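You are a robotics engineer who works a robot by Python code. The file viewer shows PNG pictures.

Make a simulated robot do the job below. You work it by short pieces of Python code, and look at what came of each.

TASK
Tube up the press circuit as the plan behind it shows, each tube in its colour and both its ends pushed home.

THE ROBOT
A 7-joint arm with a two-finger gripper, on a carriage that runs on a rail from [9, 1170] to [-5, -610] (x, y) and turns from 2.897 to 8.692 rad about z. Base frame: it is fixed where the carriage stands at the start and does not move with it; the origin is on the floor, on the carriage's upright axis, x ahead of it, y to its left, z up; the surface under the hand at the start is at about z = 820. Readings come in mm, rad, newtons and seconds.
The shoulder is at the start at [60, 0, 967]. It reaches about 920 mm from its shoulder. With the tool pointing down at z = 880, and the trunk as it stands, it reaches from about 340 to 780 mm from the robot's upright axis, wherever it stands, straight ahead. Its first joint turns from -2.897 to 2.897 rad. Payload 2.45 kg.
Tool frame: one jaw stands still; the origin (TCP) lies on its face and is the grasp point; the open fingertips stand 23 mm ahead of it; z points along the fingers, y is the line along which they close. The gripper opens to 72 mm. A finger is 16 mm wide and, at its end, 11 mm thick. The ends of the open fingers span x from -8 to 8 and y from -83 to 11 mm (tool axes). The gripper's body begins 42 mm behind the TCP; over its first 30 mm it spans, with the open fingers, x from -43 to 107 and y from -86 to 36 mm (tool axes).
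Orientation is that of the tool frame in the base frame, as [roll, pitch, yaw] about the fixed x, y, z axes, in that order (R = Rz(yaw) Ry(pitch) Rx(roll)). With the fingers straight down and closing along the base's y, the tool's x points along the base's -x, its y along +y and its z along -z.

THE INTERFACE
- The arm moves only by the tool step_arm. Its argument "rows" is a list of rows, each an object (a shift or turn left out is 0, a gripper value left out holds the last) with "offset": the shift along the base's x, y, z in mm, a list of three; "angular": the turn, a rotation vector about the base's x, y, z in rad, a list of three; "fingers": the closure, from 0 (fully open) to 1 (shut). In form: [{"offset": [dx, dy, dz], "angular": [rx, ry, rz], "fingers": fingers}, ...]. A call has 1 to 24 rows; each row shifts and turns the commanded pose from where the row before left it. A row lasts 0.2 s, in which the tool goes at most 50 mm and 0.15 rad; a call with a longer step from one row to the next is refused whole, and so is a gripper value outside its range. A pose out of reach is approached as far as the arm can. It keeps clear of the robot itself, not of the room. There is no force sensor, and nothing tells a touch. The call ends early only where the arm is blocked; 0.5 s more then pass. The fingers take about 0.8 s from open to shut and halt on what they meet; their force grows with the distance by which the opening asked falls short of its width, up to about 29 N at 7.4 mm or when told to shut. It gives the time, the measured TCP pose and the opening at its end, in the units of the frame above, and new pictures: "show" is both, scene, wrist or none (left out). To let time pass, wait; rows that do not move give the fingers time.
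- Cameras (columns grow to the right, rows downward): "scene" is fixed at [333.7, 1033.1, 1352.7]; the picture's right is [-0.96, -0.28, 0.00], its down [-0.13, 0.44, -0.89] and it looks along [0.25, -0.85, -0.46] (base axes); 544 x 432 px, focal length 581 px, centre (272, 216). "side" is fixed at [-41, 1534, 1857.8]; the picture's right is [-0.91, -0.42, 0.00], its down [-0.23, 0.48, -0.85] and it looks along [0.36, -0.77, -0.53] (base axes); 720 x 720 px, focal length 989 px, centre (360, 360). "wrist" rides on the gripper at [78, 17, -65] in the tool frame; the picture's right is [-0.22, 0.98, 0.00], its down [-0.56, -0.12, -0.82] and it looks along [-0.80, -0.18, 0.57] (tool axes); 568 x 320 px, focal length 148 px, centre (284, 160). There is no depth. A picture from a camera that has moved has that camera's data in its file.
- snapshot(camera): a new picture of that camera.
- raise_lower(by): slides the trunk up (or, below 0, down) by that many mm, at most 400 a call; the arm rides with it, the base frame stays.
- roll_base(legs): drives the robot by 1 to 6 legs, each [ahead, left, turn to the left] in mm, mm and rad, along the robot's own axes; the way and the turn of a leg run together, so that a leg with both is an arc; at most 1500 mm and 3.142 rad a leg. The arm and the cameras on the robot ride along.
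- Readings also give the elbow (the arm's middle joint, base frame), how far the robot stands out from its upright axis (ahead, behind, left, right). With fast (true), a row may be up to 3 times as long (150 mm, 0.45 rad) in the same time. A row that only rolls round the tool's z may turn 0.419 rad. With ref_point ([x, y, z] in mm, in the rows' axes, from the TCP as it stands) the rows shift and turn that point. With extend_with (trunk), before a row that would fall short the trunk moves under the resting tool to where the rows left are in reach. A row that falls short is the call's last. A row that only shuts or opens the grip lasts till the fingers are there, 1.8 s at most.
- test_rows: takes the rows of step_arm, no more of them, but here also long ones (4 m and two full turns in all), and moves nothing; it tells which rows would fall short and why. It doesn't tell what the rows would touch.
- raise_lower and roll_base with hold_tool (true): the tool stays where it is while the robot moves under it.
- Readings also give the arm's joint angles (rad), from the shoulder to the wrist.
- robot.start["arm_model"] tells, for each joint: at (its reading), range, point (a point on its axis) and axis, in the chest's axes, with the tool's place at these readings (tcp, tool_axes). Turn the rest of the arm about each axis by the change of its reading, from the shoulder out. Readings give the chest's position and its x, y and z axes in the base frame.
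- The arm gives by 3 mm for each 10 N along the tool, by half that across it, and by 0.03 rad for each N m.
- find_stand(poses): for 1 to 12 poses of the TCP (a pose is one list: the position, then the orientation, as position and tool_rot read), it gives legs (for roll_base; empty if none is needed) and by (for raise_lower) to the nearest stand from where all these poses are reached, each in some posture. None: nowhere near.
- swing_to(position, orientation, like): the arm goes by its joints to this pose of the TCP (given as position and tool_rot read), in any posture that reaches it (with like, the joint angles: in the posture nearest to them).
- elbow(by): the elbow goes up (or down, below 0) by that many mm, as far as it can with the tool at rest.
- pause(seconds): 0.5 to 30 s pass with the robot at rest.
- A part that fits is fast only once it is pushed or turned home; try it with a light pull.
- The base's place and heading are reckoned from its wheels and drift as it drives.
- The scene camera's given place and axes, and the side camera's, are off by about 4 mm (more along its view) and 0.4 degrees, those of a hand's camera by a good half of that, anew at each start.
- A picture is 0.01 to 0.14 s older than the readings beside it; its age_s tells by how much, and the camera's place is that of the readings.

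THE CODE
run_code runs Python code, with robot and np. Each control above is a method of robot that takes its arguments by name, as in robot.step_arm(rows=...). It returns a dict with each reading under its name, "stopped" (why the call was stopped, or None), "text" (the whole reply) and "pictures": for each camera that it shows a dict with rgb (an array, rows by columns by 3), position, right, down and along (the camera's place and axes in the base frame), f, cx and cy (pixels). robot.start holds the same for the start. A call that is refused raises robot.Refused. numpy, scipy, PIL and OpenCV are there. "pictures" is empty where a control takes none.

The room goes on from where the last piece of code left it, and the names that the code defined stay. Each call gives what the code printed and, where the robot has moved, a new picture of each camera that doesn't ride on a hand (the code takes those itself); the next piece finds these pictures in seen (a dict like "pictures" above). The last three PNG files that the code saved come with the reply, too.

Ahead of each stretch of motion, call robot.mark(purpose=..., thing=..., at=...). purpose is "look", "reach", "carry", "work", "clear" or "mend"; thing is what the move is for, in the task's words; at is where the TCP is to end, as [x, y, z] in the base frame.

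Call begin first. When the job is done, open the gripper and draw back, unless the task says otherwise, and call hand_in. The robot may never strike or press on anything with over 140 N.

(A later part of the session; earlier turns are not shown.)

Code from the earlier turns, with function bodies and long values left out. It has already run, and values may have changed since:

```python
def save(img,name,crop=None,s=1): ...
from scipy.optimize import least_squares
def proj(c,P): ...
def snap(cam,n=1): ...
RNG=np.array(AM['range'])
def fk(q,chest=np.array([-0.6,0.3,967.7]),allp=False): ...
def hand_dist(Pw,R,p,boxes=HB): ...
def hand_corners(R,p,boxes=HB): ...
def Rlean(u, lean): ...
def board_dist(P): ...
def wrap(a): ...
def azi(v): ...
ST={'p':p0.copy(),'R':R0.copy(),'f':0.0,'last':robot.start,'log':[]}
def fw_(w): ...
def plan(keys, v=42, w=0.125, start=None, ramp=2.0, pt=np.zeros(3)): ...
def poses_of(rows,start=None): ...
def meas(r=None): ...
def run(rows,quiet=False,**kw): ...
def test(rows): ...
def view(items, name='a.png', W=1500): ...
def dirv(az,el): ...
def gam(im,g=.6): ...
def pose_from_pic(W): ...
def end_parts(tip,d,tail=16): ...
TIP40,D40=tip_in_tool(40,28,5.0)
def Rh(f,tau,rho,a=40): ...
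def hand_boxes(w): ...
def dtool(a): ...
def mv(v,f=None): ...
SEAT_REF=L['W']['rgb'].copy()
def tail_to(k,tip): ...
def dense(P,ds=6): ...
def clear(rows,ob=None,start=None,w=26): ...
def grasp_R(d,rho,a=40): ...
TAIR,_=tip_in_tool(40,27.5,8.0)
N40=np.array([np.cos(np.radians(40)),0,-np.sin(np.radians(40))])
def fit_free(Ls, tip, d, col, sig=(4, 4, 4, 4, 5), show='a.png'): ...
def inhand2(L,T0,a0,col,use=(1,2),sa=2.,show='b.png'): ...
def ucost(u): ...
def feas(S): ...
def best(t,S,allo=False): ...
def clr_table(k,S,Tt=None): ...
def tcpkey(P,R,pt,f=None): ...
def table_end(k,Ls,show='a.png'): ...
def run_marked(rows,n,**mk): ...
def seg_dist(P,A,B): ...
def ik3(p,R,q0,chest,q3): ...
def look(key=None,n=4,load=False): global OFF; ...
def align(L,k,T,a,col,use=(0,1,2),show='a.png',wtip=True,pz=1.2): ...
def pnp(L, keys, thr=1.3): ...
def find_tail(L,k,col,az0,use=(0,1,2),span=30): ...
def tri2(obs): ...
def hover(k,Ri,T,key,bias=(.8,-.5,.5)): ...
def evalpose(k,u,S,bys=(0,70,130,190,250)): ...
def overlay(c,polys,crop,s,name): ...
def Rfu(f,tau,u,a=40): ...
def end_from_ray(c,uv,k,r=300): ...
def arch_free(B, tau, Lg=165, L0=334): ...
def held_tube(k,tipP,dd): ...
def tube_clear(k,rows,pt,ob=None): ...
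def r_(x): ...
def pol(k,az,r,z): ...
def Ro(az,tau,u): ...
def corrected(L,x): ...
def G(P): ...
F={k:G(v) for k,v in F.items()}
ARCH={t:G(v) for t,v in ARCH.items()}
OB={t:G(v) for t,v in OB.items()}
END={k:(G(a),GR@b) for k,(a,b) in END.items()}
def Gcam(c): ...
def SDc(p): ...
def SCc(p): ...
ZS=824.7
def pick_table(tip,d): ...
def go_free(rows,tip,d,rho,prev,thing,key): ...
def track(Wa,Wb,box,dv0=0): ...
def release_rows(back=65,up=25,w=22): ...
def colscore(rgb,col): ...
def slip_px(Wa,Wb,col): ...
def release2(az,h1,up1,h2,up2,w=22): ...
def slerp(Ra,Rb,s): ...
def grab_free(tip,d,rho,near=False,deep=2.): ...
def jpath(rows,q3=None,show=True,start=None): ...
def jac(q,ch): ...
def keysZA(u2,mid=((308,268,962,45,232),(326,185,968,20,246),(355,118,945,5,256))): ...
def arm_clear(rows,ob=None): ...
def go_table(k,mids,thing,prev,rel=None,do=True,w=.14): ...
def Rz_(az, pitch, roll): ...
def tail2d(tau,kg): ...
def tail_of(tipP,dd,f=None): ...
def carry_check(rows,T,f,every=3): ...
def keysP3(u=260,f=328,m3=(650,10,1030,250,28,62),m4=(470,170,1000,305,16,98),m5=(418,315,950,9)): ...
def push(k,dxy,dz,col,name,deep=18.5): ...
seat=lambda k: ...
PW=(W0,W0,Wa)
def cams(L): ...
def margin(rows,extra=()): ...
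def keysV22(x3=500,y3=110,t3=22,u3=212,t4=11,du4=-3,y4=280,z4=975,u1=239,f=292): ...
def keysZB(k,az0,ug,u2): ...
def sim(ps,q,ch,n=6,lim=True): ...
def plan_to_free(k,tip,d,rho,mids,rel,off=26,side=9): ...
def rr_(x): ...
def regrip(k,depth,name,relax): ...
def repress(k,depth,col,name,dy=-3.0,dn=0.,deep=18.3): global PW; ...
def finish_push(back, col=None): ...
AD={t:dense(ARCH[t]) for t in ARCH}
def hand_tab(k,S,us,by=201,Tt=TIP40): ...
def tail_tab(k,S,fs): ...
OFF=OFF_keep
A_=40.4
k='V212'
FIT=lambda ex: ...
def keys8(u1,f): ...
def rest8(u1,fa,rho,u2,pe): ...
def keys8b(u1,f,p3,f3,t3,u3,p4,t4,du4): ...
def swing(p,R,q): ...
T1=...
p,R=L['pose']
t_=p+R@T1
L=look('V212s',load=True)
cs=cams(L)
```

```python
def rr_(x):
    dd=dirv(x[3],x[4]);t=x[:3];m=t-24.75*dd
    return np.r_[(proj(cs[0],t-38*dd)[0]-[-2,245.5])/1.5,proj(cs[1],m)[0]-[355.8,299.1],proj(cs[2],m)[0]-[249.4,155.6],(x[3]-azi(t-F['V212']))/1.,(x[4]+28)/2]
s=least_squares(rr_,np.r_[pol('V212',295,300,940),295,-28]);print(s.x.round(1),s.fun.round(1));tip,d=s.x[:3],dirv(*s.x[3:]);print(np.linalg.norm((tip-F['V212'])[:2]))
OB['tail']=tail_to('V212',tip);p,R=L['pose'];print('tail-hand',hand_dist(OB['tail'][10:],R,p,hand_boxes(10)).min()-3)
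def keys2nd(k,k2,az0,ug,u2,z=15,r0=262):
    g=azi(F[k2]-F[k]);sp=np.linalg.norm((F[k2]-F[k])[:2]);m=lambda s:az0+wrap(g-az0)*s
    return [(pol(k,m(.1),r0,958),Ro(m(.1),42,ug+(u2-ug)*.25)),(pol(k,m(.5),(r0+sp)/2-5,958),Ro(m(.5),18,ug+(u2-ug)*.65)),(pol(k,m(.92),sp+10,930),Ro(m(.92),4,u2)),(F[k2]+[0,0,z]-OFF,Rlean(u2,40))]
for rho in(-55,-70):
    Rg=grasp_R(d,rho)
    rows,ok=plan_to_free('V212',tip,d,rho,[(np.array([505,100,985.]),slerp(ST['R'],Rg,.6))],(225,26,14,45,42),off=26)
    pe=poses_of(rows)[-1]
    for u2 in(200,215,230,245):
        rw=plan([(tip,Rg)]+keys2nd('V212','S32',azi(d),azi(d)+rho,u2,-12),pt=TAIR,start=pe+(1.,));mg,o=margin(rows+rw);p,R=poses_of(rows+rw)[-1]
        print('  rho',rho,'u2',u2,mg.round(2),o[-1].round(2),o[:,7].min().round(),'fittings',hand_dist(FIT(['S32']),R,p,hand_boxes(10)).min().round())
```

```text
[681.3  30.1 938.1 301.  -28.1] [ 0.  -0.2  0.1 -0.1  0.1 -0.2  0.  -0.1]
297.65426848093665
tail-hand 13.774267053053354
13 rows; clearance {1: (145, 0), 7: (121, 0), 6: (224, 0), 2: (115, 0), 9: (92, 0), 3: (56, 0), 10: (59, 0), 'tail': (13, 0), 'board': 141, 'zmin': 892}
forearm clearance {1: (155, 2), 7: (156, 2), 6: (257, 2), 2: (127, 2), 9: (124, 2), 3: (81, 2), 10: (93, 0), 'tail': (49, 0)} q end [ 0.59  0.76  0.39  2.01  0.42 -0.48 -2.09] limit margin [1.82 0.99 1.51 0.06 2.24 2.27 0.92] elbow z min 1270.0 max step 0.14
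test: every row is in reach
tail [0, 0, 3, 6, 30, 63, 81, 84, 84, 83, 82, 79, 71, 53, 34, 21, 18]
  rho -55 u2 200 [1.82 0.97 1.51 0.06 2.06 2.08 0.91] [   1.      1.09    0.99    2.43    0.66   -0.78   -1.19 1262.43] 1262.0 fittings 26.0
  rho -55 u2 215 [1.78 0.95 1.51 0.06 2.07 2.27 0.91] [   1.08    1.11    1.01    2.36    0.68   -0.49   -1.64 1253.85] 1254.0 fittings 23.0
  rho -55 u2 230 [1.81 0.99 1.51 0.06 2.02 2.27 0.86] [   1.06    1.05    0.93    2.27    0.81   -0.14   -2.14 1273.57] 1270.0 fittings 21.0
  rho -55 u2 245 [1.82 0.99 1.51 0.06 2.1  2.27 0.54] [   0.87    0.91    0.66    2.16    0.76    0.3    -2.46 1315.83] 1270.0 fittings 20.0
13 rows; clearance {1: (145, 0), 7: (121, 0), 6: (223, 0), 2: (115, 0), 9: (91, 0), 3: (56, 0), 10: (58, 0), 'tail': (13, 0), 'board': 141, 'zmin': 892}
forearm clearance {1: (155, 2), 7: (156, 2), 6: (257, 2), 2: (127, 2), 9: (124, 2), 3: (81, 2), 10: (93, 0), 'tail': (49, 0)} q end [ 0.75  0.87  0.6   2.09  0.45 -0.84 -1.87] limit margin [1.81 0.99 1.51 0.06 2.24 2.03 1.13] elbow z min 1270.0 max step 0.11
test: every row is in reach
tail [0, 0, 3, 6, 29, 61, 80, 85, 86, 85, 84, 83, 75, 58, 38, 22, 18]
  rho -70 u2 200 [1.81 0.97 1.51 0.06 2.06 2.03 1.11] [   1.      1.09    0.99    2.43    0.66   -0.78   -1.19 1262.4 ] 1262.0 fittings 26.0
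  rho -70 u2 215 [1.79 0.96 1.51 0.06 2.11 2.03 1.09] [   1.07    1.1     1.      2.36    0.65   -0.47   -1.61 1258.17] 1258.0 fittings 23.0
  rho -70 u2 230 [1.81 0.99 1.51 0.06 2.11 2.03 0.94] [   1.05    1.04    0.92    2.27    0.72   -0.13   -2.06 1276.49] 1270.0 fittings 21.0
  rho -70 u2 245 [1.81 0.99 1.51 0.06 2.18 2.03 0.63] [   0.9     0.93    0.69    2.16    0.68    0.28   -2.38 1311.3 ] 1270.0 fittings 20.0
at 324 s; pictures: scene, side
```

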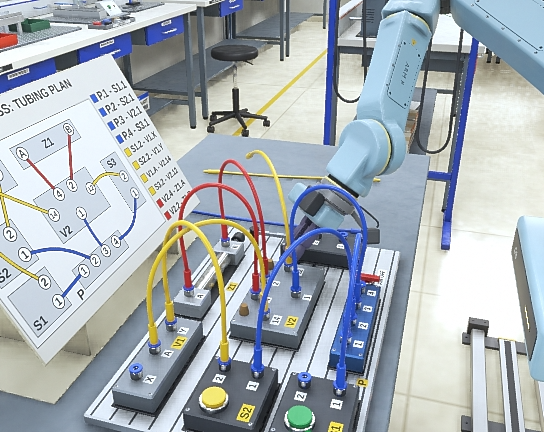

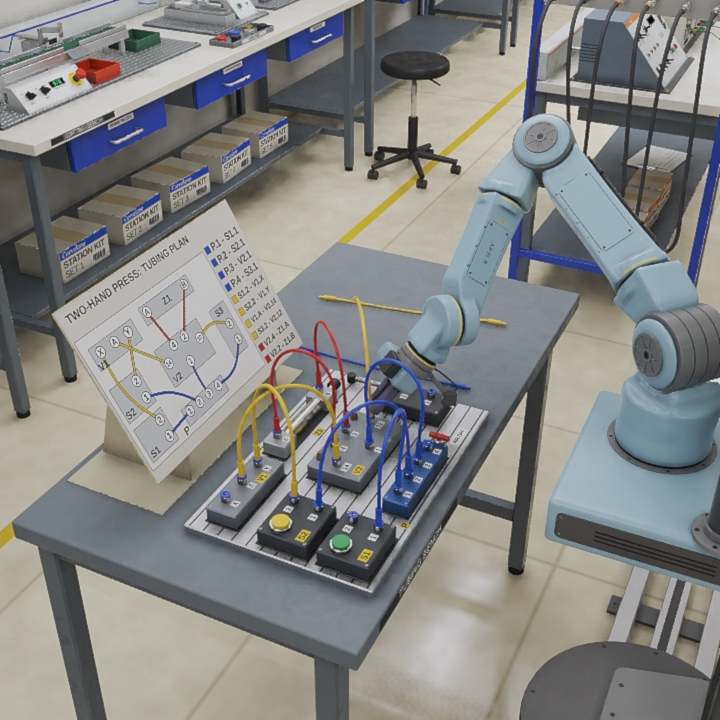

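```python
rho=-65;Rg=grasp_R(d,rho)
rows,ok=plan_to_free('V212',tip,d,rho,[(np.array([535,105,980.]),slerp(ST['R'],Rg,.6))],(250,26,14,45,42),off=24,side=9)
if ok:
    L=go_free(rows,tip,d,rho,'yellow tube at V2.12','free end of yellow tube','Y3free')
    tip2,d2=fit_free([(L,0),(L,1),(L,2)],tip,d,'Y',sig=(3,3,3,.4,3),show='b.png')
    p,R=L['pose'];print('tool',(R.T@(tip2-p)).round(1),(R.T@d2).round(3),'want',TAIR-N40*24-[0,9,0],p-ST['p'])
```

```text
13 rows; clearance {1: (145, 0), 7: (121, 0), 6: (223, 0), 2: (115, 0), 9: (91, 0), 3: (56, 0), 10: (58, 0), 'tail': (12, 0), 'board': 142, 'zmin': 892}
forearm clearance {1: (155, 2), 7: (156, 2), 6: (257, 2), 2: (127, 2), 9: (124, 2), 3: (81, 2), 10: (93, 0), 'tail': (49, 0)} q end [ 0.69  0.82  0.52  2.06  0.43 -0.72 -1.92] limit margin [1.83 0.99 1.53 0.11 2.24 2.15 1.08] elbow z min 1270.0 max step 0.11
test: every row is in reach
tail [0, 0, 3, 6, 27, 54, 74, 74, 69, 64, 59, 54, 48, 39, 27, 18, 16]
t 328.3 pos [629.5  39.1 959.3] err [-0.9  0.7 -0.6] [ 0.001  0.    -0.002] w 26.1 q [ 0.68  0.82  0.5   2.06  0.42 -0.71 -1.9 ] stop None
pic pose err [-0.6 -0.  -1.2] OFF [-0.5  0.6 -0.4]
tile 0 origin (226, 83) scale 5.556 at (0, 0)
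tile 1 origin (331, 274) scale 10.0 at (500, 0)
tile 2 origin (224, 131) scale 10.0 at (1000, 0)
end [689.4  25.3 924.7 301.  -29.2] sd [0.25 0.2  0.13 0.38 0.26] rms 0.57
tile 0 origin (242, 82) scale 7.576 at (0, 0)
tile 1 origin (333, 283) scale 12.5 at (500, 0)
tile 2 origin (226, 141) scale 12.5 at (1000, 0)
tool [ 0.4 -9.1 69.6] [0.636 0.016 0.772] want [ -2.58005182 -14.          54.35082394] [-0.62571852  0.45630144 -0.64450531]
at 328 s; pictures: scene, side, a.png, b.png
```

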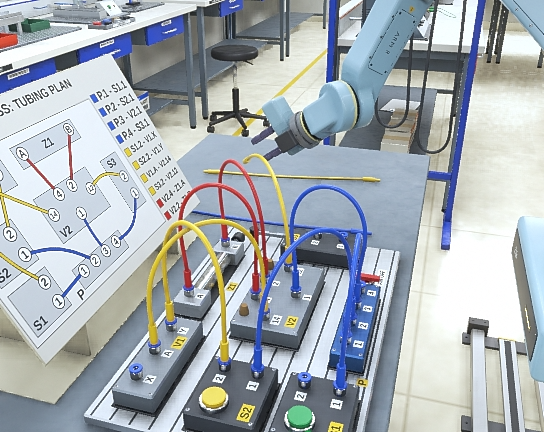

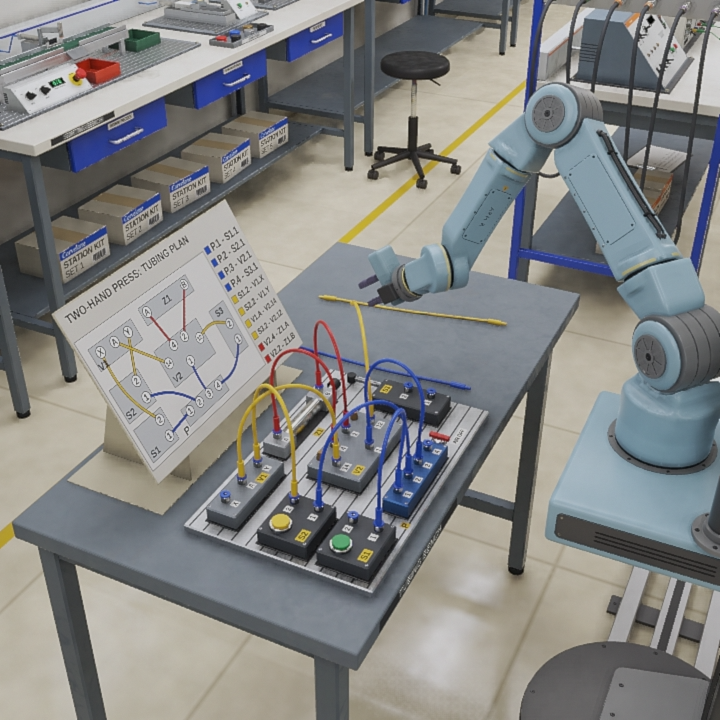

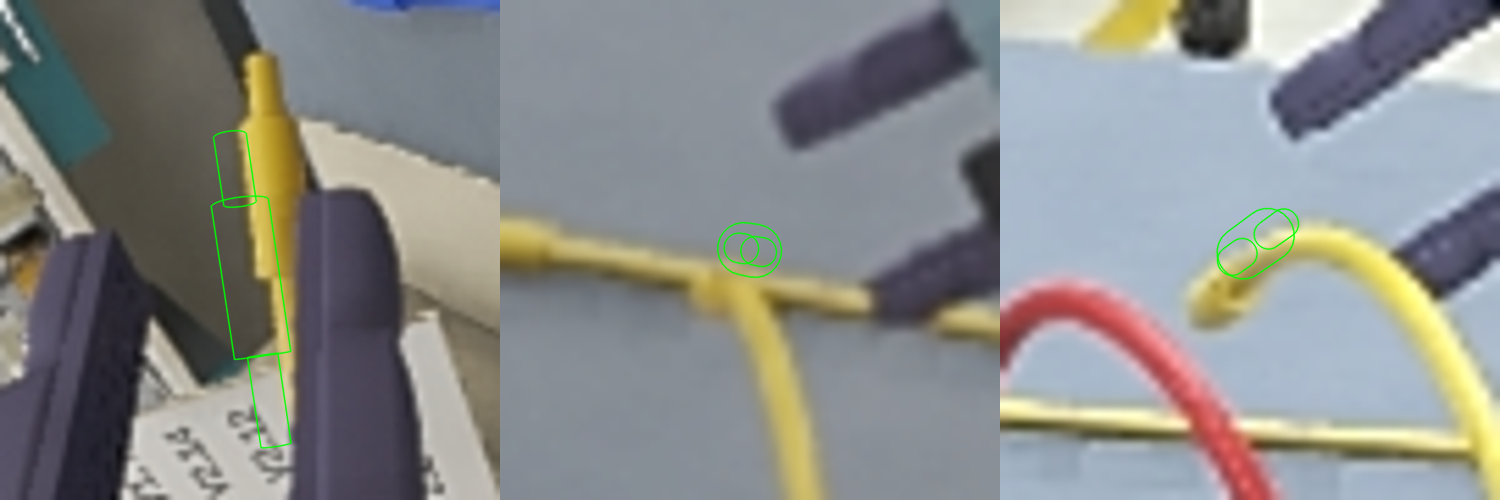

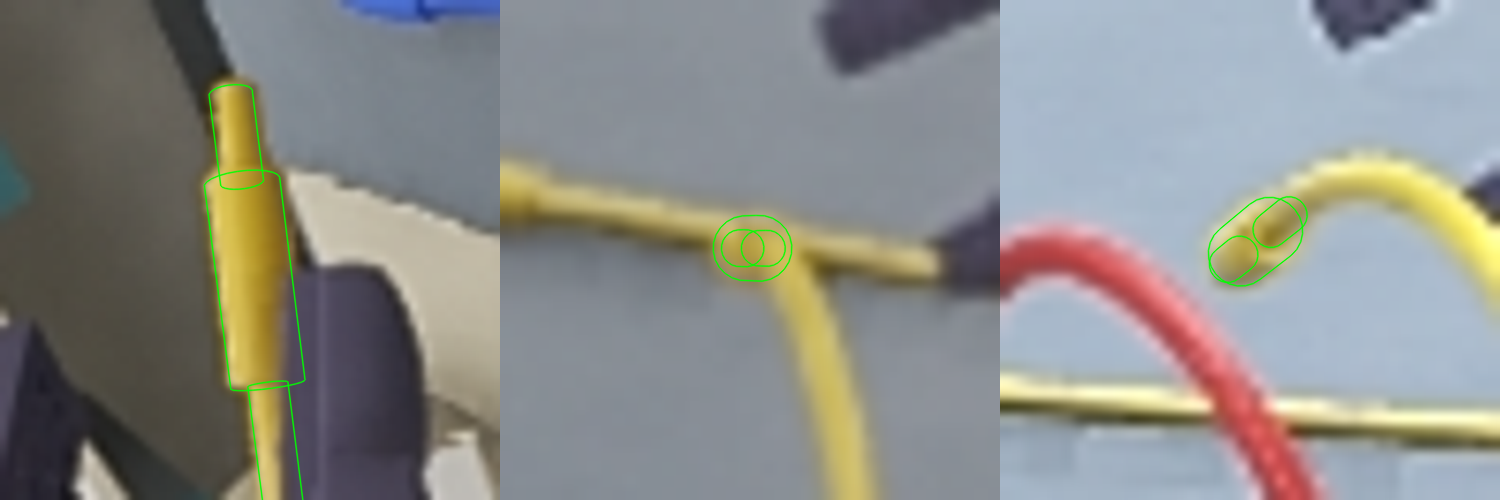

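```python
tip,d=tip2,d2
def grab2(k,tip,d,rho,thing,deep=4.,pre=(20,)):
    Rg=grasp_R(d,rho);g=tip-OFF-Rg@N40*deep
    rows=plan([(g+Rg@(N40*s+[0,6.5,0]),Rg) for s in pre]+[(g+Rg@(N40*7+[0,4.5,0]),Rg),(g+Rg@[0,2,0],Rg)],pt=TAIR,v=16,ramp=1)
    OB['tail']=tail_to(k,tip);clear(rows)
    rows+=[mv(Rg@[0,-1,0],fw_(14)),mv([0,0,0],1)]
    robot.mark(purpose='reach',thing=thing,at=list(map(float,g-Rg@TAIR)))
    r=run(rows);assert 7.5<r['width']<10.5;OB.pop('tail');return Rg
Rg=grab2('V212',tip,d,rho,'free end of yellow tube')
L=look('Y3grab',n=3);T1,nn=inhand2(L,TAIR+3*N40,40,'Y',use=())
u2=218;rows=plan(keys2nd('V212','S32',azi(d),azi(d)+rho,u2),pt=T1,ramp=2.3);clear(rows,w=10);arm_clear(rows+[mv([0,0,-9])]*3);test(rows);tube_clear('V212',rows,T1)
```

```text
4 rows; clearance {1: (294, 3), 7: (286, 3), 6: (355, 3), 2: (270, 3), 9: (240, 3), 3: (206, 3), 10: (138, 3), 'tail': (1, 3), 'board': 107, 'zmin': 919}
t 330.0 pos [662.8  49.7 943.4] err [ 0.4 -0.1  0.3] [ 0.001 -0.004 -0.001] w 8.7 q [ 0.62  0.88  0.48  1.95  0.46 -0.67 -1.95] stop None
pic pose err [ 0.1 -1.1 -0.6] OFF [-0.2  0.2 -0.4]
wrist tip px [269.13  96.63] [-0.56  0.38] 0.4
wrist only: along, depth [-1.01  2.11] [19.07 -4.4  34.87]
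tile 0 origin (245, 93) scale 12.5 at (0, 0)
12 rows; clearance {1: (241, 11), 7: (221, 11), 6: (308, 11), 2: (211, 11), 9: (184, 11), 3: (157, 11), 10: (137, 2), 'board': 108, 'zmin': 905}
forearm clearance {1: (260, 14), 7: (262, 14), 6: (355, 10), 2: (231, 14), 9: (225, 14), 3: (183, 10), 10: (148, 0)} q end [ 1.05  1.09  0.98  2.34  0.63 -0.4  -1.66] limit margin [1.8  0.97 1.56 0.22 2.15 2.23 1.05] elbow z min 1262.0 max step 0.15
test: every row is in reach
   {1: 180, 7: 121, 6: 211, 2: 151, 9: 83, 3: 63, 10: 43, 'top': 1000}
   {1: 180, 7: 121, 6: 211, 2: 151, 9: 83, 3: 63, 10: 43, 'top': 1027}
   {1: 180, 7: 121, 6: 211, 2: 151, 9: 83, 3: 63, 10: 43, 'top': 1048}
   {1: 178, 7: 121, 6: 211, 2: 151, 9: 82, 3: 61, 10: 43, 'top': 1063}
   {1: 173, 7: 119, 6: 207, 2: 148, 9: 77, 3: 56, 10: 38, 'top': 1070}
   {1: 174, 7: 118, 6: 206, 2: 149, 9: 76, 3: 55, 10: 37, 'top': 1053}
   {1: 174, 7: 119, 6: 207, 2: 149, 9: 77, 3: 56, 10: 38, 'top': 1049}
at 330 s; pictures: scene, side, b.png
```

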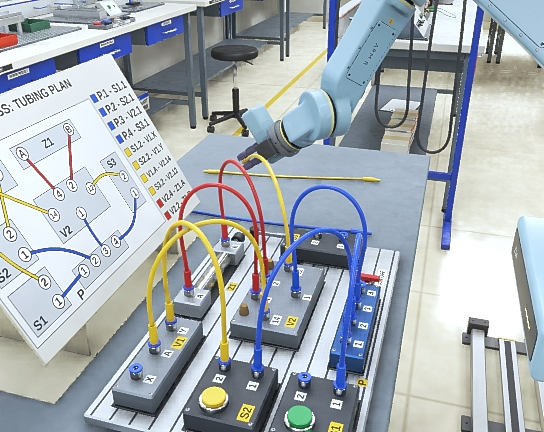

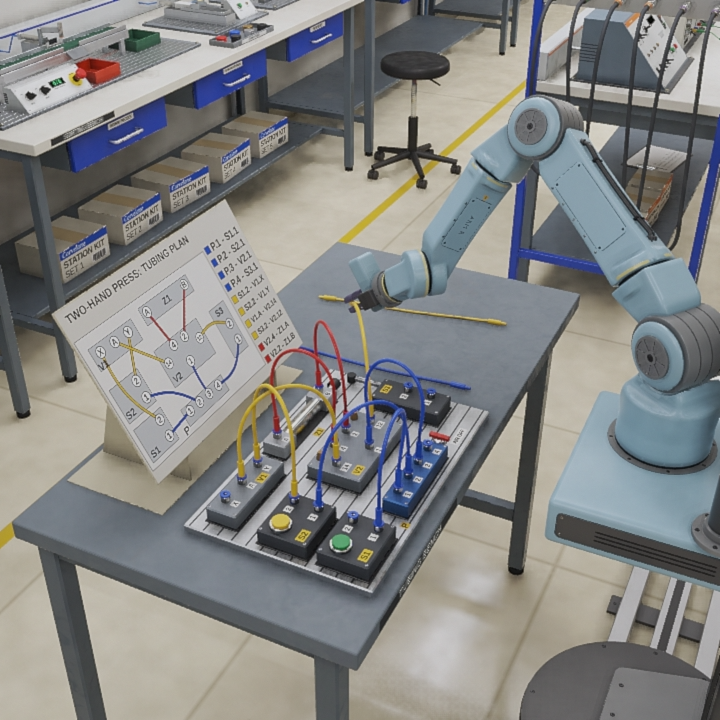

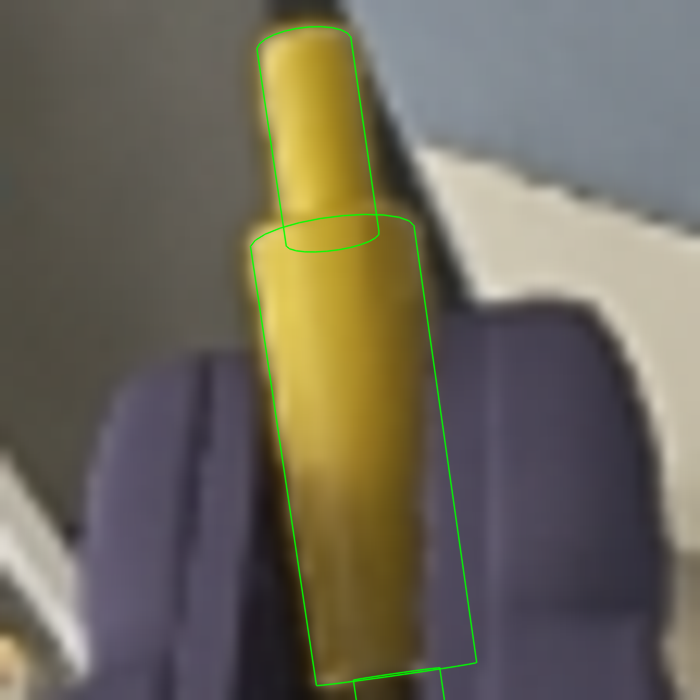

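```python
k='S32';A_=40.
robot.mark(purpose='carry',thing='free end of yellow tube to S3.2',at=list(map(float,poses_of(rows)[-1][0])))
run(rows);L=look('S32h')
T,nn=inhand2(L,T1,40,'Y')
x=pnp(L,['S32','S31','P4'],thr=2.)
D=align(L,k,T,A_,'Y')
p,R=corrected(L,x)['pose'];print('pnp only',(F[k]-p-R@T).round(2))
```

```text
t 332.9 pos [499.  166.8 929.3] err [ 0.3 -0.4 -0.2] [-0.002 -0.002 -0.006] w 8.7 q [ 1.06  1.    1.    2.35  0.65 -0.34 -1.65] stop None
pic pose err [ 0.3  0.  -0.8] OFF [-0.2  0.3 -0.4]
wrist tip px [269.53  96.81] [0.15 0.16] 0.27
wrist only: along, depth [-0.02 -0.43] [18.72 -4.4  35.13]
cam 1 depth, angle, along [ -3.72 -14.29   1.08] [0.44 3.66 0.49] 0.79
cam 2 depth, angle, along [-3.1  -2.63 -0.01] [0.29 1.93 0.38] 0.46
tile 0 origin (245, 93) scale 8.929 at (0, 0)
tile 1 origin (387, 348) scale 11.364 at (500, 0)
tile 2 origin (289, 185) scale 8.929 at (1000, 0)
pnp ['S31'] hand shift [ 0.62 -0.53  0.18] [-0.0001 -0.0001  0.    ] sd [1.25 1.07 1.17] res [-0.  0.]
cam 0 cap shift [ 0.54 -0.98] 2.2 tip shift [0.03 0.01] [0.05 0.1 ] 0.27
cam 1 cap shift [0. 0.] 0.0 tip shift [-2.46  1.94] [0.29 0.48] 0.97
cam 2 cap shift [0. 0.] 0.0 tip shift [-2.64  0.33] [0.17 0.34] 0.34
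correction [-2.43 -0.52  0.54] sd [0.24 0.22 0.32] res [ 0.3 -0.7  0.2  2.1 -0.4 -0.1] tip->hole [ -3.01  -0.51 -14.45]
tile 0 origin (238, 57) scale 8.333 at (0, 0)
tile 1 origin (389, 361) scale 12.5 at (500, 0)
tile 2 origin (292, 200) scale 9.615 at (1000, 0)
pnp only [ -1.21   0.55 -15.18]
at 333 s; pictures: scene, side, b.png, a.png
```

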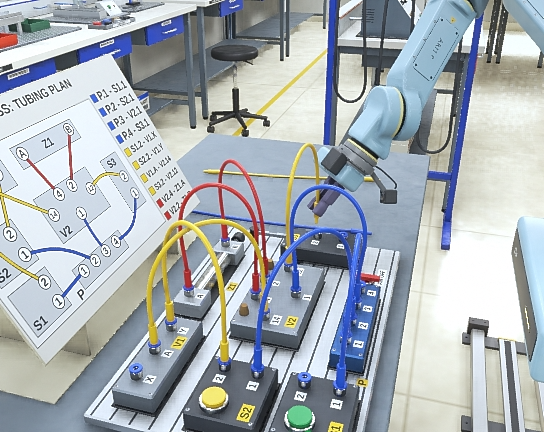

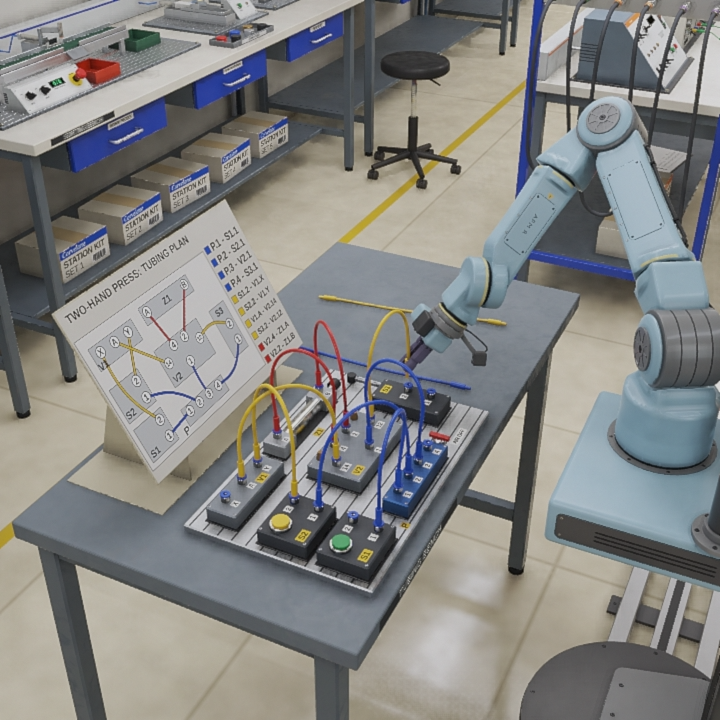

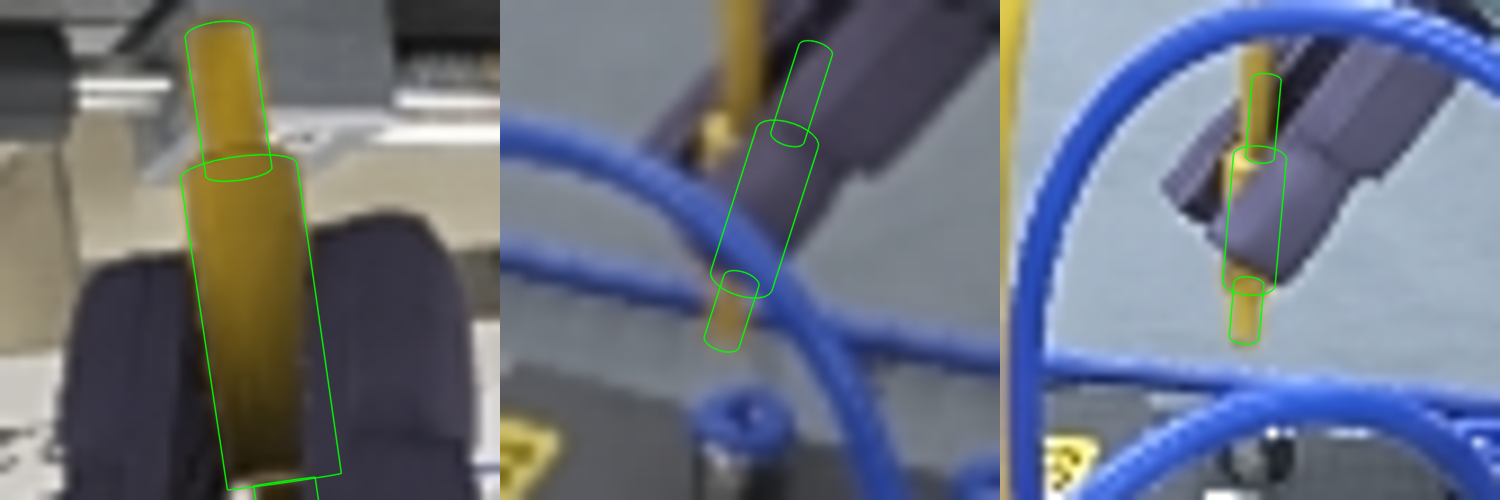

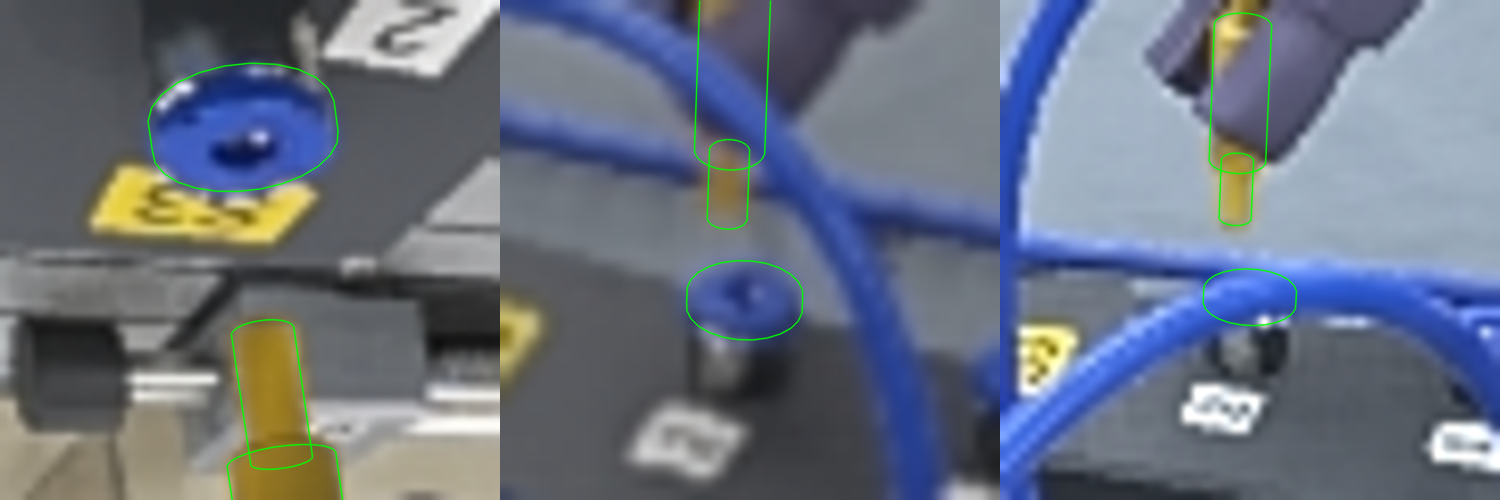

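```python
def push(k,dxy,dz,col,name,deep=18.3):
    global PW
    z0=ST['p'][2]-dz+OFF[2];W0=snap('wrist',3)
    robot.mark(purpose='work',thing='push '+name+' home',at=list(map(float,ST['p']+[dxy[0],dxy[1],-dz-10.4])))
    run([mv([dxy[0],dxy[1],-(dz-5)*.55]),mv([0,0,-(dz-5)*.45]),mv([0,0,-3.5]),mv([0,0,-2.5]),mv([0,0,-3]),mv([0,0,-3])])
    W=snap('wrist');dep=z0-(meas()[0][2]+pose_from_pic(W)[0][2])/2;print('depth after 7 mm:',round(dep,1))
    if dep<1.5:
        save(gam(W['rgb'])[70:155,240:310],'b.png',s=8);raise RuntimeError('did not enter')
    r=robot.step_arm(rows=[mv([0,0,-(deep-7)/4])]*4);ST['last']=r;ST['p']=ST['p']-[0,0,deep-7]
    Wa=snap('wrist',3);d1=z0-(meas()[0][2]+pose_from_pic(Wa)[0][2])/2;sp=slip_px(W0,Wa,col);print('pressed: depth',round(d1,1),'give',round(deep-d1,1),'slip px',round(sp,1),r['stopped'],r['width'])
    PW=(W0,W,Wa)
    if r['stopped']:print(r['text']);raise RuntimeError('stopped')
    if sp>3.2 or deep-d1<5:
        save(np.hstack([gam(x)[85:155,250:300] for x in(SEAT_REF,W0['rgb'],W['rgb'],Wa['rgb'])]),'b.png',s=7);raise RuntimeError('slipped or little force; still pressing')
    finish_push(deep-10.7-(sp/1.35 if sp>.8 else 0),col)
push('S32',(-2.8,-.4),14.3,'Y','yellow tube in S3.2')
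L=look('S32s',load=True)
view([(c,F['S32']+[0,0,8],h) for c,h in zip(cams(L),(30,20,26))],'a.png')
```

```text
t 334.2 pos [496.4 166.3 911.1] err [ 0.5 -0.5  2.9] [-0.    -0.005 -0.002] w 8.7 q [ 1.07  1.07  1.    2.35  0.65 -0.4  -1.66] stop None
depth after 7 mm: 3.6
pressed: depth 10.7 give 7.6 slip px -0.1 None 8.7
creep px 0.0 w 8.7
t 336.4 pos [497.  166.9 905.8] err [ 1.1  0.1 -1.2] [-0.002 -0.    -0.004] w 8.7 q [ 1.06  1.08  0.98  2.35  0.63 -0.41 -1.66] stop None
pulled: collar moved px (array([-0.13,  0.2 ]), 0.957)
pic pose err [ 0.6  2.1 -2. ] OFF [-0.2  0.3 -0.4]
tile 0 origin (241, 90) scale 8.333 at (0, 0)
tile 1 origin (389, 361) scale 12.5 at (500, 0)
tile 2 origin (292, 200) scale 9.615 at (1000, 0)
at 336 s; pictures: scene, side, b.png, a.png
```

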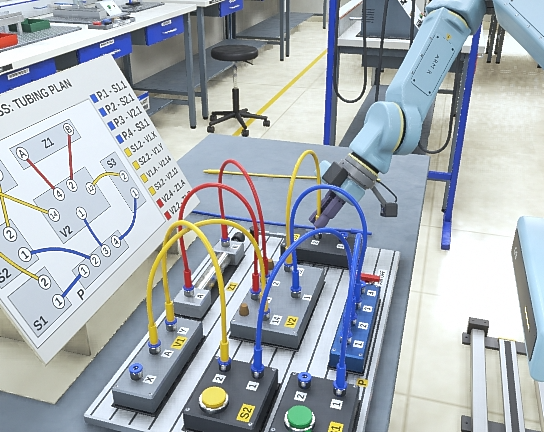

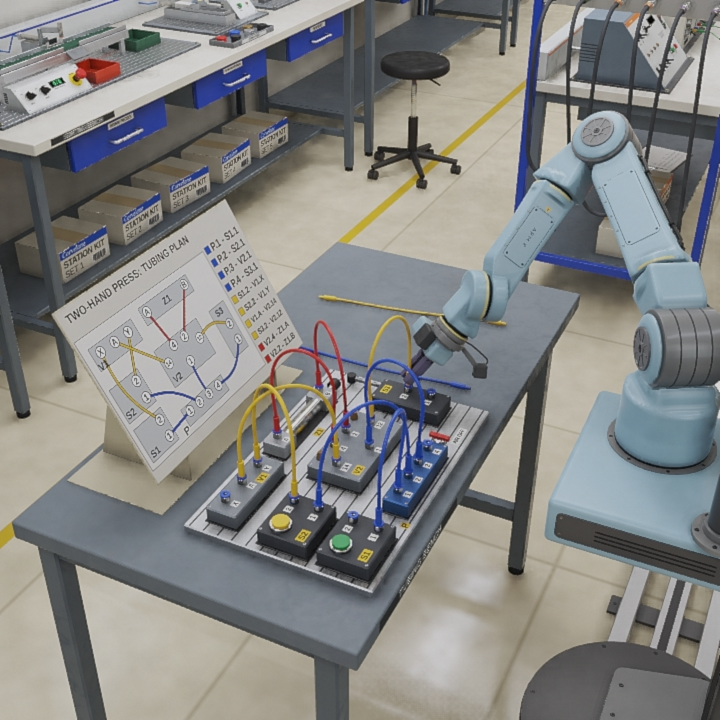

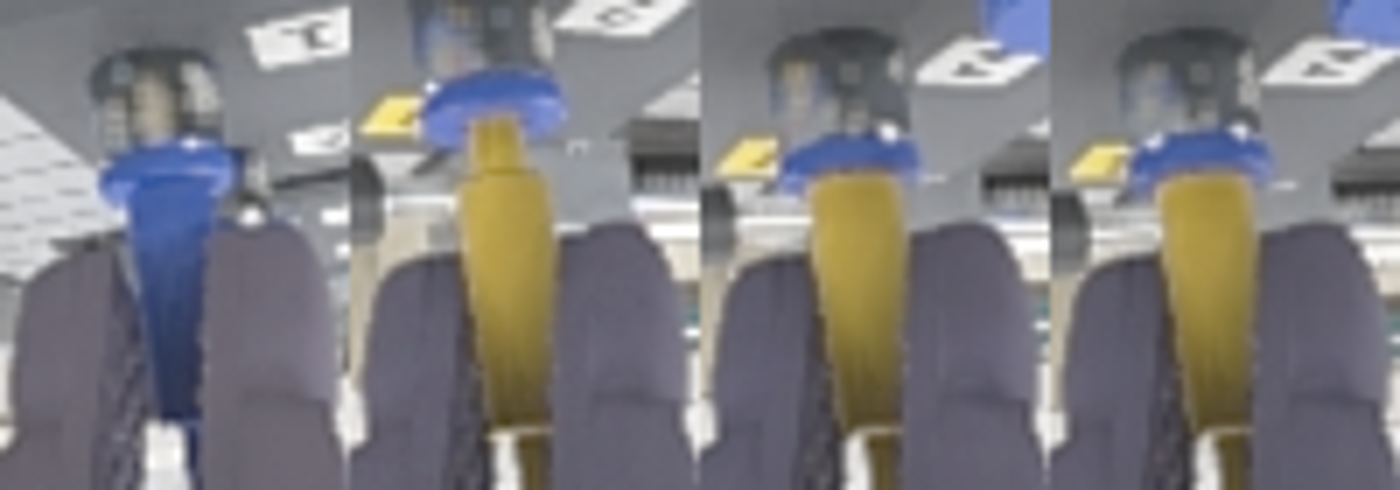

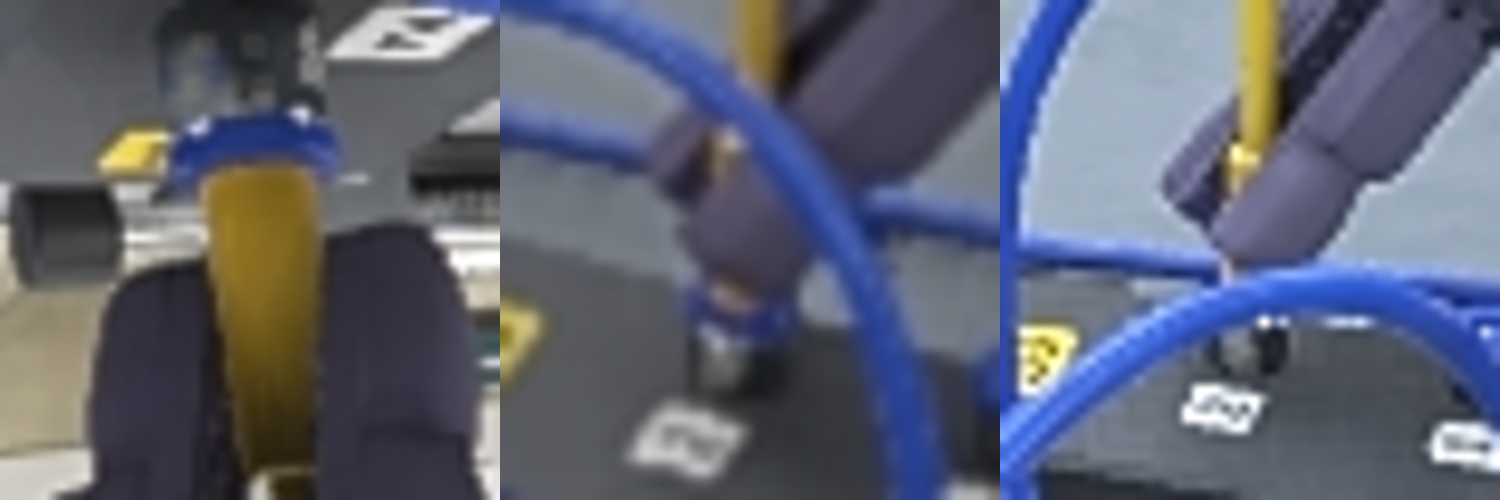

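```python
OB[8]=dense(ARCH[8]);S1=[1,2,3,6,7,9,10,8]
for by in(201,430):
    hand_tab('V1X',S1,range(75,181,15),by=by)
    hand_tab('S12',S1+[5],range(45,166,15),by=by)
hand_tab('S12',S1,range(45,166,15),by=430);hand_tab('V1X',S1+[5],range(75,181,15),by=430)
tail_tab('V1X',S1,range(60,211,10));tail_tab('S12',S1,range(10,181,10))
print('board', {u:int(board_dist(hand_corners(Rlean(u,40),F['V1X']-[0,0,10.5]-Rlean(u,40)@TIP40)).min()) for u in range(75,181,15)})
print('arch5 to others',{t:int(np.linalg.norm(AD[5][:,None]-AD[t][None],axis=2).min()-6) for t in S1})
hand_tab('P4',S1,range(205,256,10),by=430);hand_tab('S31',S1+[4],range(210,301,15),by=430)
print({j:F[j].round() for j in('V1X','S12','P4','S31')})
```

```text
V1X [1, 2, 3, 6, 7, 9, 10, 8] by 201 {75: (38, 9.0), 90: (40, 9.0), 105: (38, 9.0), 120: (25, 0.72), 135: (14, 1.01), 150: (1, 1.23), 165: (-1, 1.4), 180: (-1, 1.52)}
S12 [1, 2, 3, 6, 7, 9, 10, 8, 5] by 201 {45: (-6, 1.26), 60: (-2, 1.28), 75: (0, 1.35), 90: (5, 1.44), 105: (5, 1.55), 120: (-3, 1.68), 135: (-10, 1.81), 150: (-14, 1.94), 165: (-16, 2.06)}
V1X [1, 2, 3, 6, 7, 9, 10, 8] by 430 {75: (38, 1.02), 90: (40, 1.2), 105: (38, 1.38), 120: (25, 1.54), 135: (14, 1.69), 150: (1, 1.81), 165: (-1, 1.91), 180: (-1, 1.97)}
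S12 [1, 2, 3, 6, 7, 9, 10, 8, 5] by 430 {45: (-6, 1.8), 60: (-2, 1.86), 75: (0, 1.94), 90: (5, 2.04), 105: (5, 2.14), 120: (-3, 2.26), 135: (-10, 2.37), 150: (-14, 2.47), 165: (-16, 2.56)}
S12 [1, 2, 3, 6, 7, 9, 10, 8] by 430 {45: (-2, 1.8), 60: (6, 1.86), 75: (11, 1.94), 90: (11, 2.04), 105: (5, 2.14), 120: (-3, 2.26), 135: (-10, 2.37), 150: (-14, 2.47), 165: (-16, 2.56)}
V1X [1, 2, 3, 6, 7, 9, 10, 8, 5] by 430 {75: (19, 1.02), 90: (16, 1.2), 105: (12, 1.38), 120: (8, 1.54), 135: (5, 1.69), 150: (1, 1.81), 165: (-6, 1.91), 180: (-23, 1.97)}
 tail V1X {60: 43, 70: 43, 80: 43, 90: 43, 100: 43, 110: 43, 120: 43, 130: 43, 140: 43, 150: 42, 160: 42, 170: 42, 180: 30, 190: 0, 200: -1, 210: 0}
 tail S12 {10: 12, 20: 20, 30: 27, 40: 33, 50: 37, 60: 36, 70: 36, 80: 36, 90: 36, 100: 36, 110: 33, 120: 29, 130: 24, 140: 18, 150: 11, 160: 3, 170: -2, 180: 1}
board {75: 57, 90: 68, 105: 70, 120: 73, 135: 74, 150: 77, 165: 80, 180: 83}
arch5 to others {1: 35, 2: 18, 3: 169, 6: 21, 7: 42, 9: 166, 10: 213, 8: 243}
P4 [1, 2, 3, 6, 7, 9, 10, 8] by 430 {205: (19, 9.0), 215: (20, 2.51), 225: (22, 2.44), 235: (24, 2.37), 245: (27, 2.3), 255: (30, 2.22)}
S31 [1, 2, 3, 6, 7, 9, 10, 8, 4] by 430 {210: (11, 2.1), 225: (12, 1.98), 240: (14, 1.86), 255: (13, 1.73), 270: (13, 1.62), 285: (10, 1.52), 300: (1, 1.44)}
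{'V1X': array([641., 567., 875.]), 'S12': array([445., 524., 875.]), 'P4': array([411., 313., 875.]), 'S31': array([463., 169., 875.])}
at 336 s; pictures: none, as the robot has not moved
```

```python
mids=[(np.array([470,10,975.]),Rlean(205,5)),(np.array([485,-140,925.]),Rlean(190,-38))]
rows=go_table('Y2n',mids,'yellow tube','yellow tube at S3.2',rel=(245,20,22,25,65),do=False)
ch=np.array(ST['last']['chest position']);o=sim([(ST['p'],ST['R'])]+poses_of(rows),np.array(ST['last']['joint angles']),ch);print(o[:,3].max().round(2))
```

```text
16 rows; clearance {1: (243, 0), 7: (228, 0), 6: (320, 0), 2: (212, 0), 9: (194, 0), 3: (163, 0), 10: (153, 0), 8: (6, 0), 'board': 198, 'zmin': 850}
forearm clearance {1: (258, 2), 7: (261, 2), 6: (356, 2), 2: (228, 2), 9: (225, 2), 3: (184, 2), 10: (186, 2), 8: (39, 1)} q end [ 0.32  1.33 -0.58  1.07 -0.58  1.78 -1.35] limit margin [1.65 0.73 1.52 0.15 2.22 1.09 1.25] elbow z min 1158.0 max step 0.31
test: every row is in reach
2.41
at 336 s; pictures: scene, side
```

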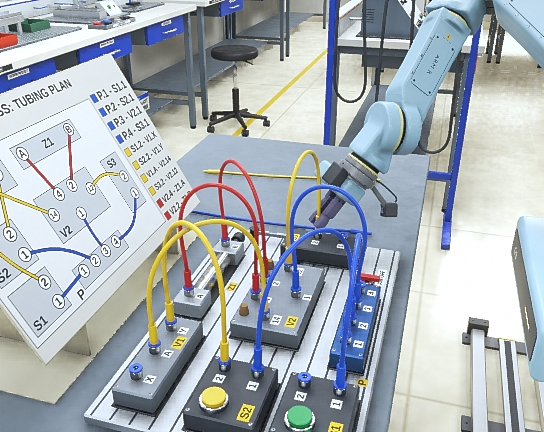

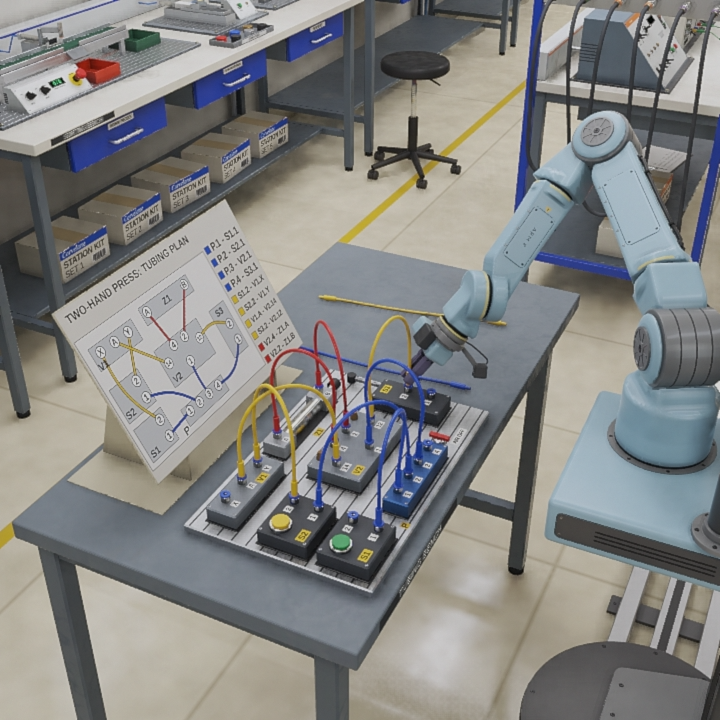

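```python
rows=go_table('Y2n',mids,'yellow tube','yellow tube at S3.2',rel=(245,20,22,25,65))
L=look('Y2pre')
tip,d=END['Y2n'];tip,d=fit_free([(L,0)],np.r_[tip[:2],ZS],d,'Y',sig=(5,5,.3,4,1.0));print(tip,azi(d),L['pose'][0]-ST['p'])
cs=cams(L);view([(cs[1],F[k]+[0,0,10],22) for k in('V212','S32','V21')]+[(cs[2],F[k]+[0,0,10],26) for k in('V212','S32','V21')],'b.png')
T=np.array([12.9,-4.55,42.1]);A_=40.4;f0=azi(d)-180;k='S12';u1=92;f=46
def keysA(tip):return [(np.r_[tip[:2]+[2,0],ZS+35],Rh(f0,86,0)),(np.array([485,-185,985.]),Rh(f0+2,48,-14)),(np.array([450,-60,1100.]),Rfu(18,24,150))]
def keysB():return [(np.array([435,400,1100.]),Rfu(34,20,112)),(np.array([443,532,1040.]),Rfu(f,14,u1+2)),(F[k]+[0,5,55],Rfu(f,4,u1)),(F[k]+[0,0,16]-OFF,Rlean(u1,A_))]
def sim_from(q,ch,st,keys,pt,w=.135):
    rw=plan(keys,pt=pt,w=w,ramp=2.5,start=(st[0],st[1],1.));ps=poses_of(rw,st);o=sim([st]+ps,q,ch,n=4)
    print(len(rw),'q end',o[-1].round(2),'margin',np.minimum(o[:,:7]-RNG[:,0],RNG[:,1]-o[:,:7]).min(0).round(2),'elbow z',o[:,7].min().round(),'step',abs(np.diff(o[:,:7],axis=0)).max().round(2));return rw,ps,o
ch=np.array(ST['last']['chest position']);st=(ST['p'],ST['R'])
rw,ps,o=sim_from(np.array(ST['last']['joint angles']),ch,st,[(tip,Rlean(azi(d),-50))]+keysA(tip),T)
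dy=np.array([0,230,0]);st=(ps[-1][0]+dy,ps[-1][1]);ch2=ch+dy
rw,ps,o=sim_from(o[-1,:7],ch2,st,keysB()+[(F[k]-[0,0,10],Rlean(u1,A_))],T);clear(rw,start=st,w=10)
for i in range(0,len(ps),2):
    p,R=ps[i];P=tail_of(p+R@T,R@dtool(A_),f);pts=fk(o[i,:7],ch2,True)[2]
    print((p+R@T).round(),'end',P[-1].round(),'board',int(board_dist(P).min()),'tail-tubes',int(min(np.linalg.norm(P[:,None]-Q[None],axis=2).min() for Q in OB.values())-6),'arm-tubes',int(min(seg_dist(Q,pts[j],pts[j+1]).min() for j in(2,3,4,5) for Q in OB.values())-53),'hand-tail',int(hand_dist(P[11:],R,p,hand_boxes(10)).min()-3))
```

```text
16 rows; clearance {1: (243, 0), 7: (228, 0), 6: (320, 0), 2: (212, 0), 9: (194, 0), 3: (163, 0), 10: (153, 0), 8: (6, 0), 'board': 198, 'zmin': 850}
forearm clearance {1: (258, 2), 7: (261, 2), 6: (356, 2), 2: (228, 2), 9: (225, 2), 3: (184, 2), 10: (186, 2), 8: (39, 1)} q end [ 0.32  1.33 -0.58  1.07 -0.58  1.78 -1.35] limit margin [1.65 0.73 1.52 0.15 2.22 1.09 1.25] elbow z min 1158.0 max step 0.31
test: every row is in reach
t 341.8 pos [ 478.5 -176.3  868.1] err [-1.3 -0.3 -2.9] [ 0.003  0.002 -0.001] w 23.8 q [ 0.35  1.32 -0.52  1.06 -0.63  1.79 -1.32] stop None
pic pose err [-2.2 -0.6 -1.7] OFF [-0.4  0.3 -0.7]
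end [ 440.2 -195.2  824.6  187.    -1.4] sd [0.14 0.12 0.31 0.44 1.6 ] rms 0.36
tile 0 origin (239, 96) scale 10.606 at (0, 0)
[ 440.15237807 -195.24160198  824.61263804] 187.0248167779624 [-1.04625683 -0.10055578 -1.4858863 ]
tile 0 origin (349, 389) scale 11.364 at (0, 0)
tile 1 origin (387, 358) scale 11.364 at (500, 0)
tile 2 origin (347, 414) scale 11.364 at (1000, 0)
tile 3 origin (263, 231) scale 9.615 at (0, 500)
tile 4 origin (292, 199) scale 9.615 at (500, 500)
tile 5 origin (270, 256) scale 9.615 at (1000, 500)
15 q end [  -0.31    0.29   -0.89    2.08   -0.24    0.52   -0.14 1472.09] margin [2.49 0.67 1.68 0.49 2.23 1.07 1.68] elbow z 1132.0 step 0.23
16 q end [  -1.31    1.25   -1.13    2.05    0.39    0.87    1.21 1203.07] margin [1.46 0.81 1.09 0.36 2.46 1.52 1.79] elbow z 1203.0 step 0.28
16 rows; clearance {1: (17, 14), 7: (124, 14), 6: (62, 14), 2: (33, 12), 9: (143, 5), 3: (68, 5), 10: (148, 4), 8: (95, 1), 'board': 230, 'zmin': 880}
[ 449.  178. 1100.] end [ 758.  278. 1047.] board 63 tail-tubes 93 arm-tubes 168 hand-tail 21
[ 442.  240. 1100.] end [ 741.  369. 1050.] board 80 tail-tubes 90 arm-tubes 139 hand-tail 20
[ 437.  320. 1100.] end [ 721.  478. 1054.] board 99 tail-tubes 63 arm-tubes 134 hand-tail 18
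[ 435.  401. 1100.] end [ 708.  578. 1066.] board 117 tail-tubes 74 arm-tubes 125 hand-tail 12
[ 438.  482. 1082.] end [ 691.  685. 1063.] board 155 tail-tubes 51 arm-tubes 134 hand-tail 7
[ 443.  532. 1025.] end [ 674.  758. 1024.] board 202 tail-tubes 42 arm-tubes 126 hand-tail 1
[445. 530. 940.] end [679. 743. 980.] board 174 tail-tubes 37 arm-tubes 75 hand-tail 1
[445. 524. 873.] end [661. 748. 940.] board 173 tail-tubes 36 arm-tubes 44 hand-tail 0
at 342 s; pictures: scene, side, a.png, b.png
```

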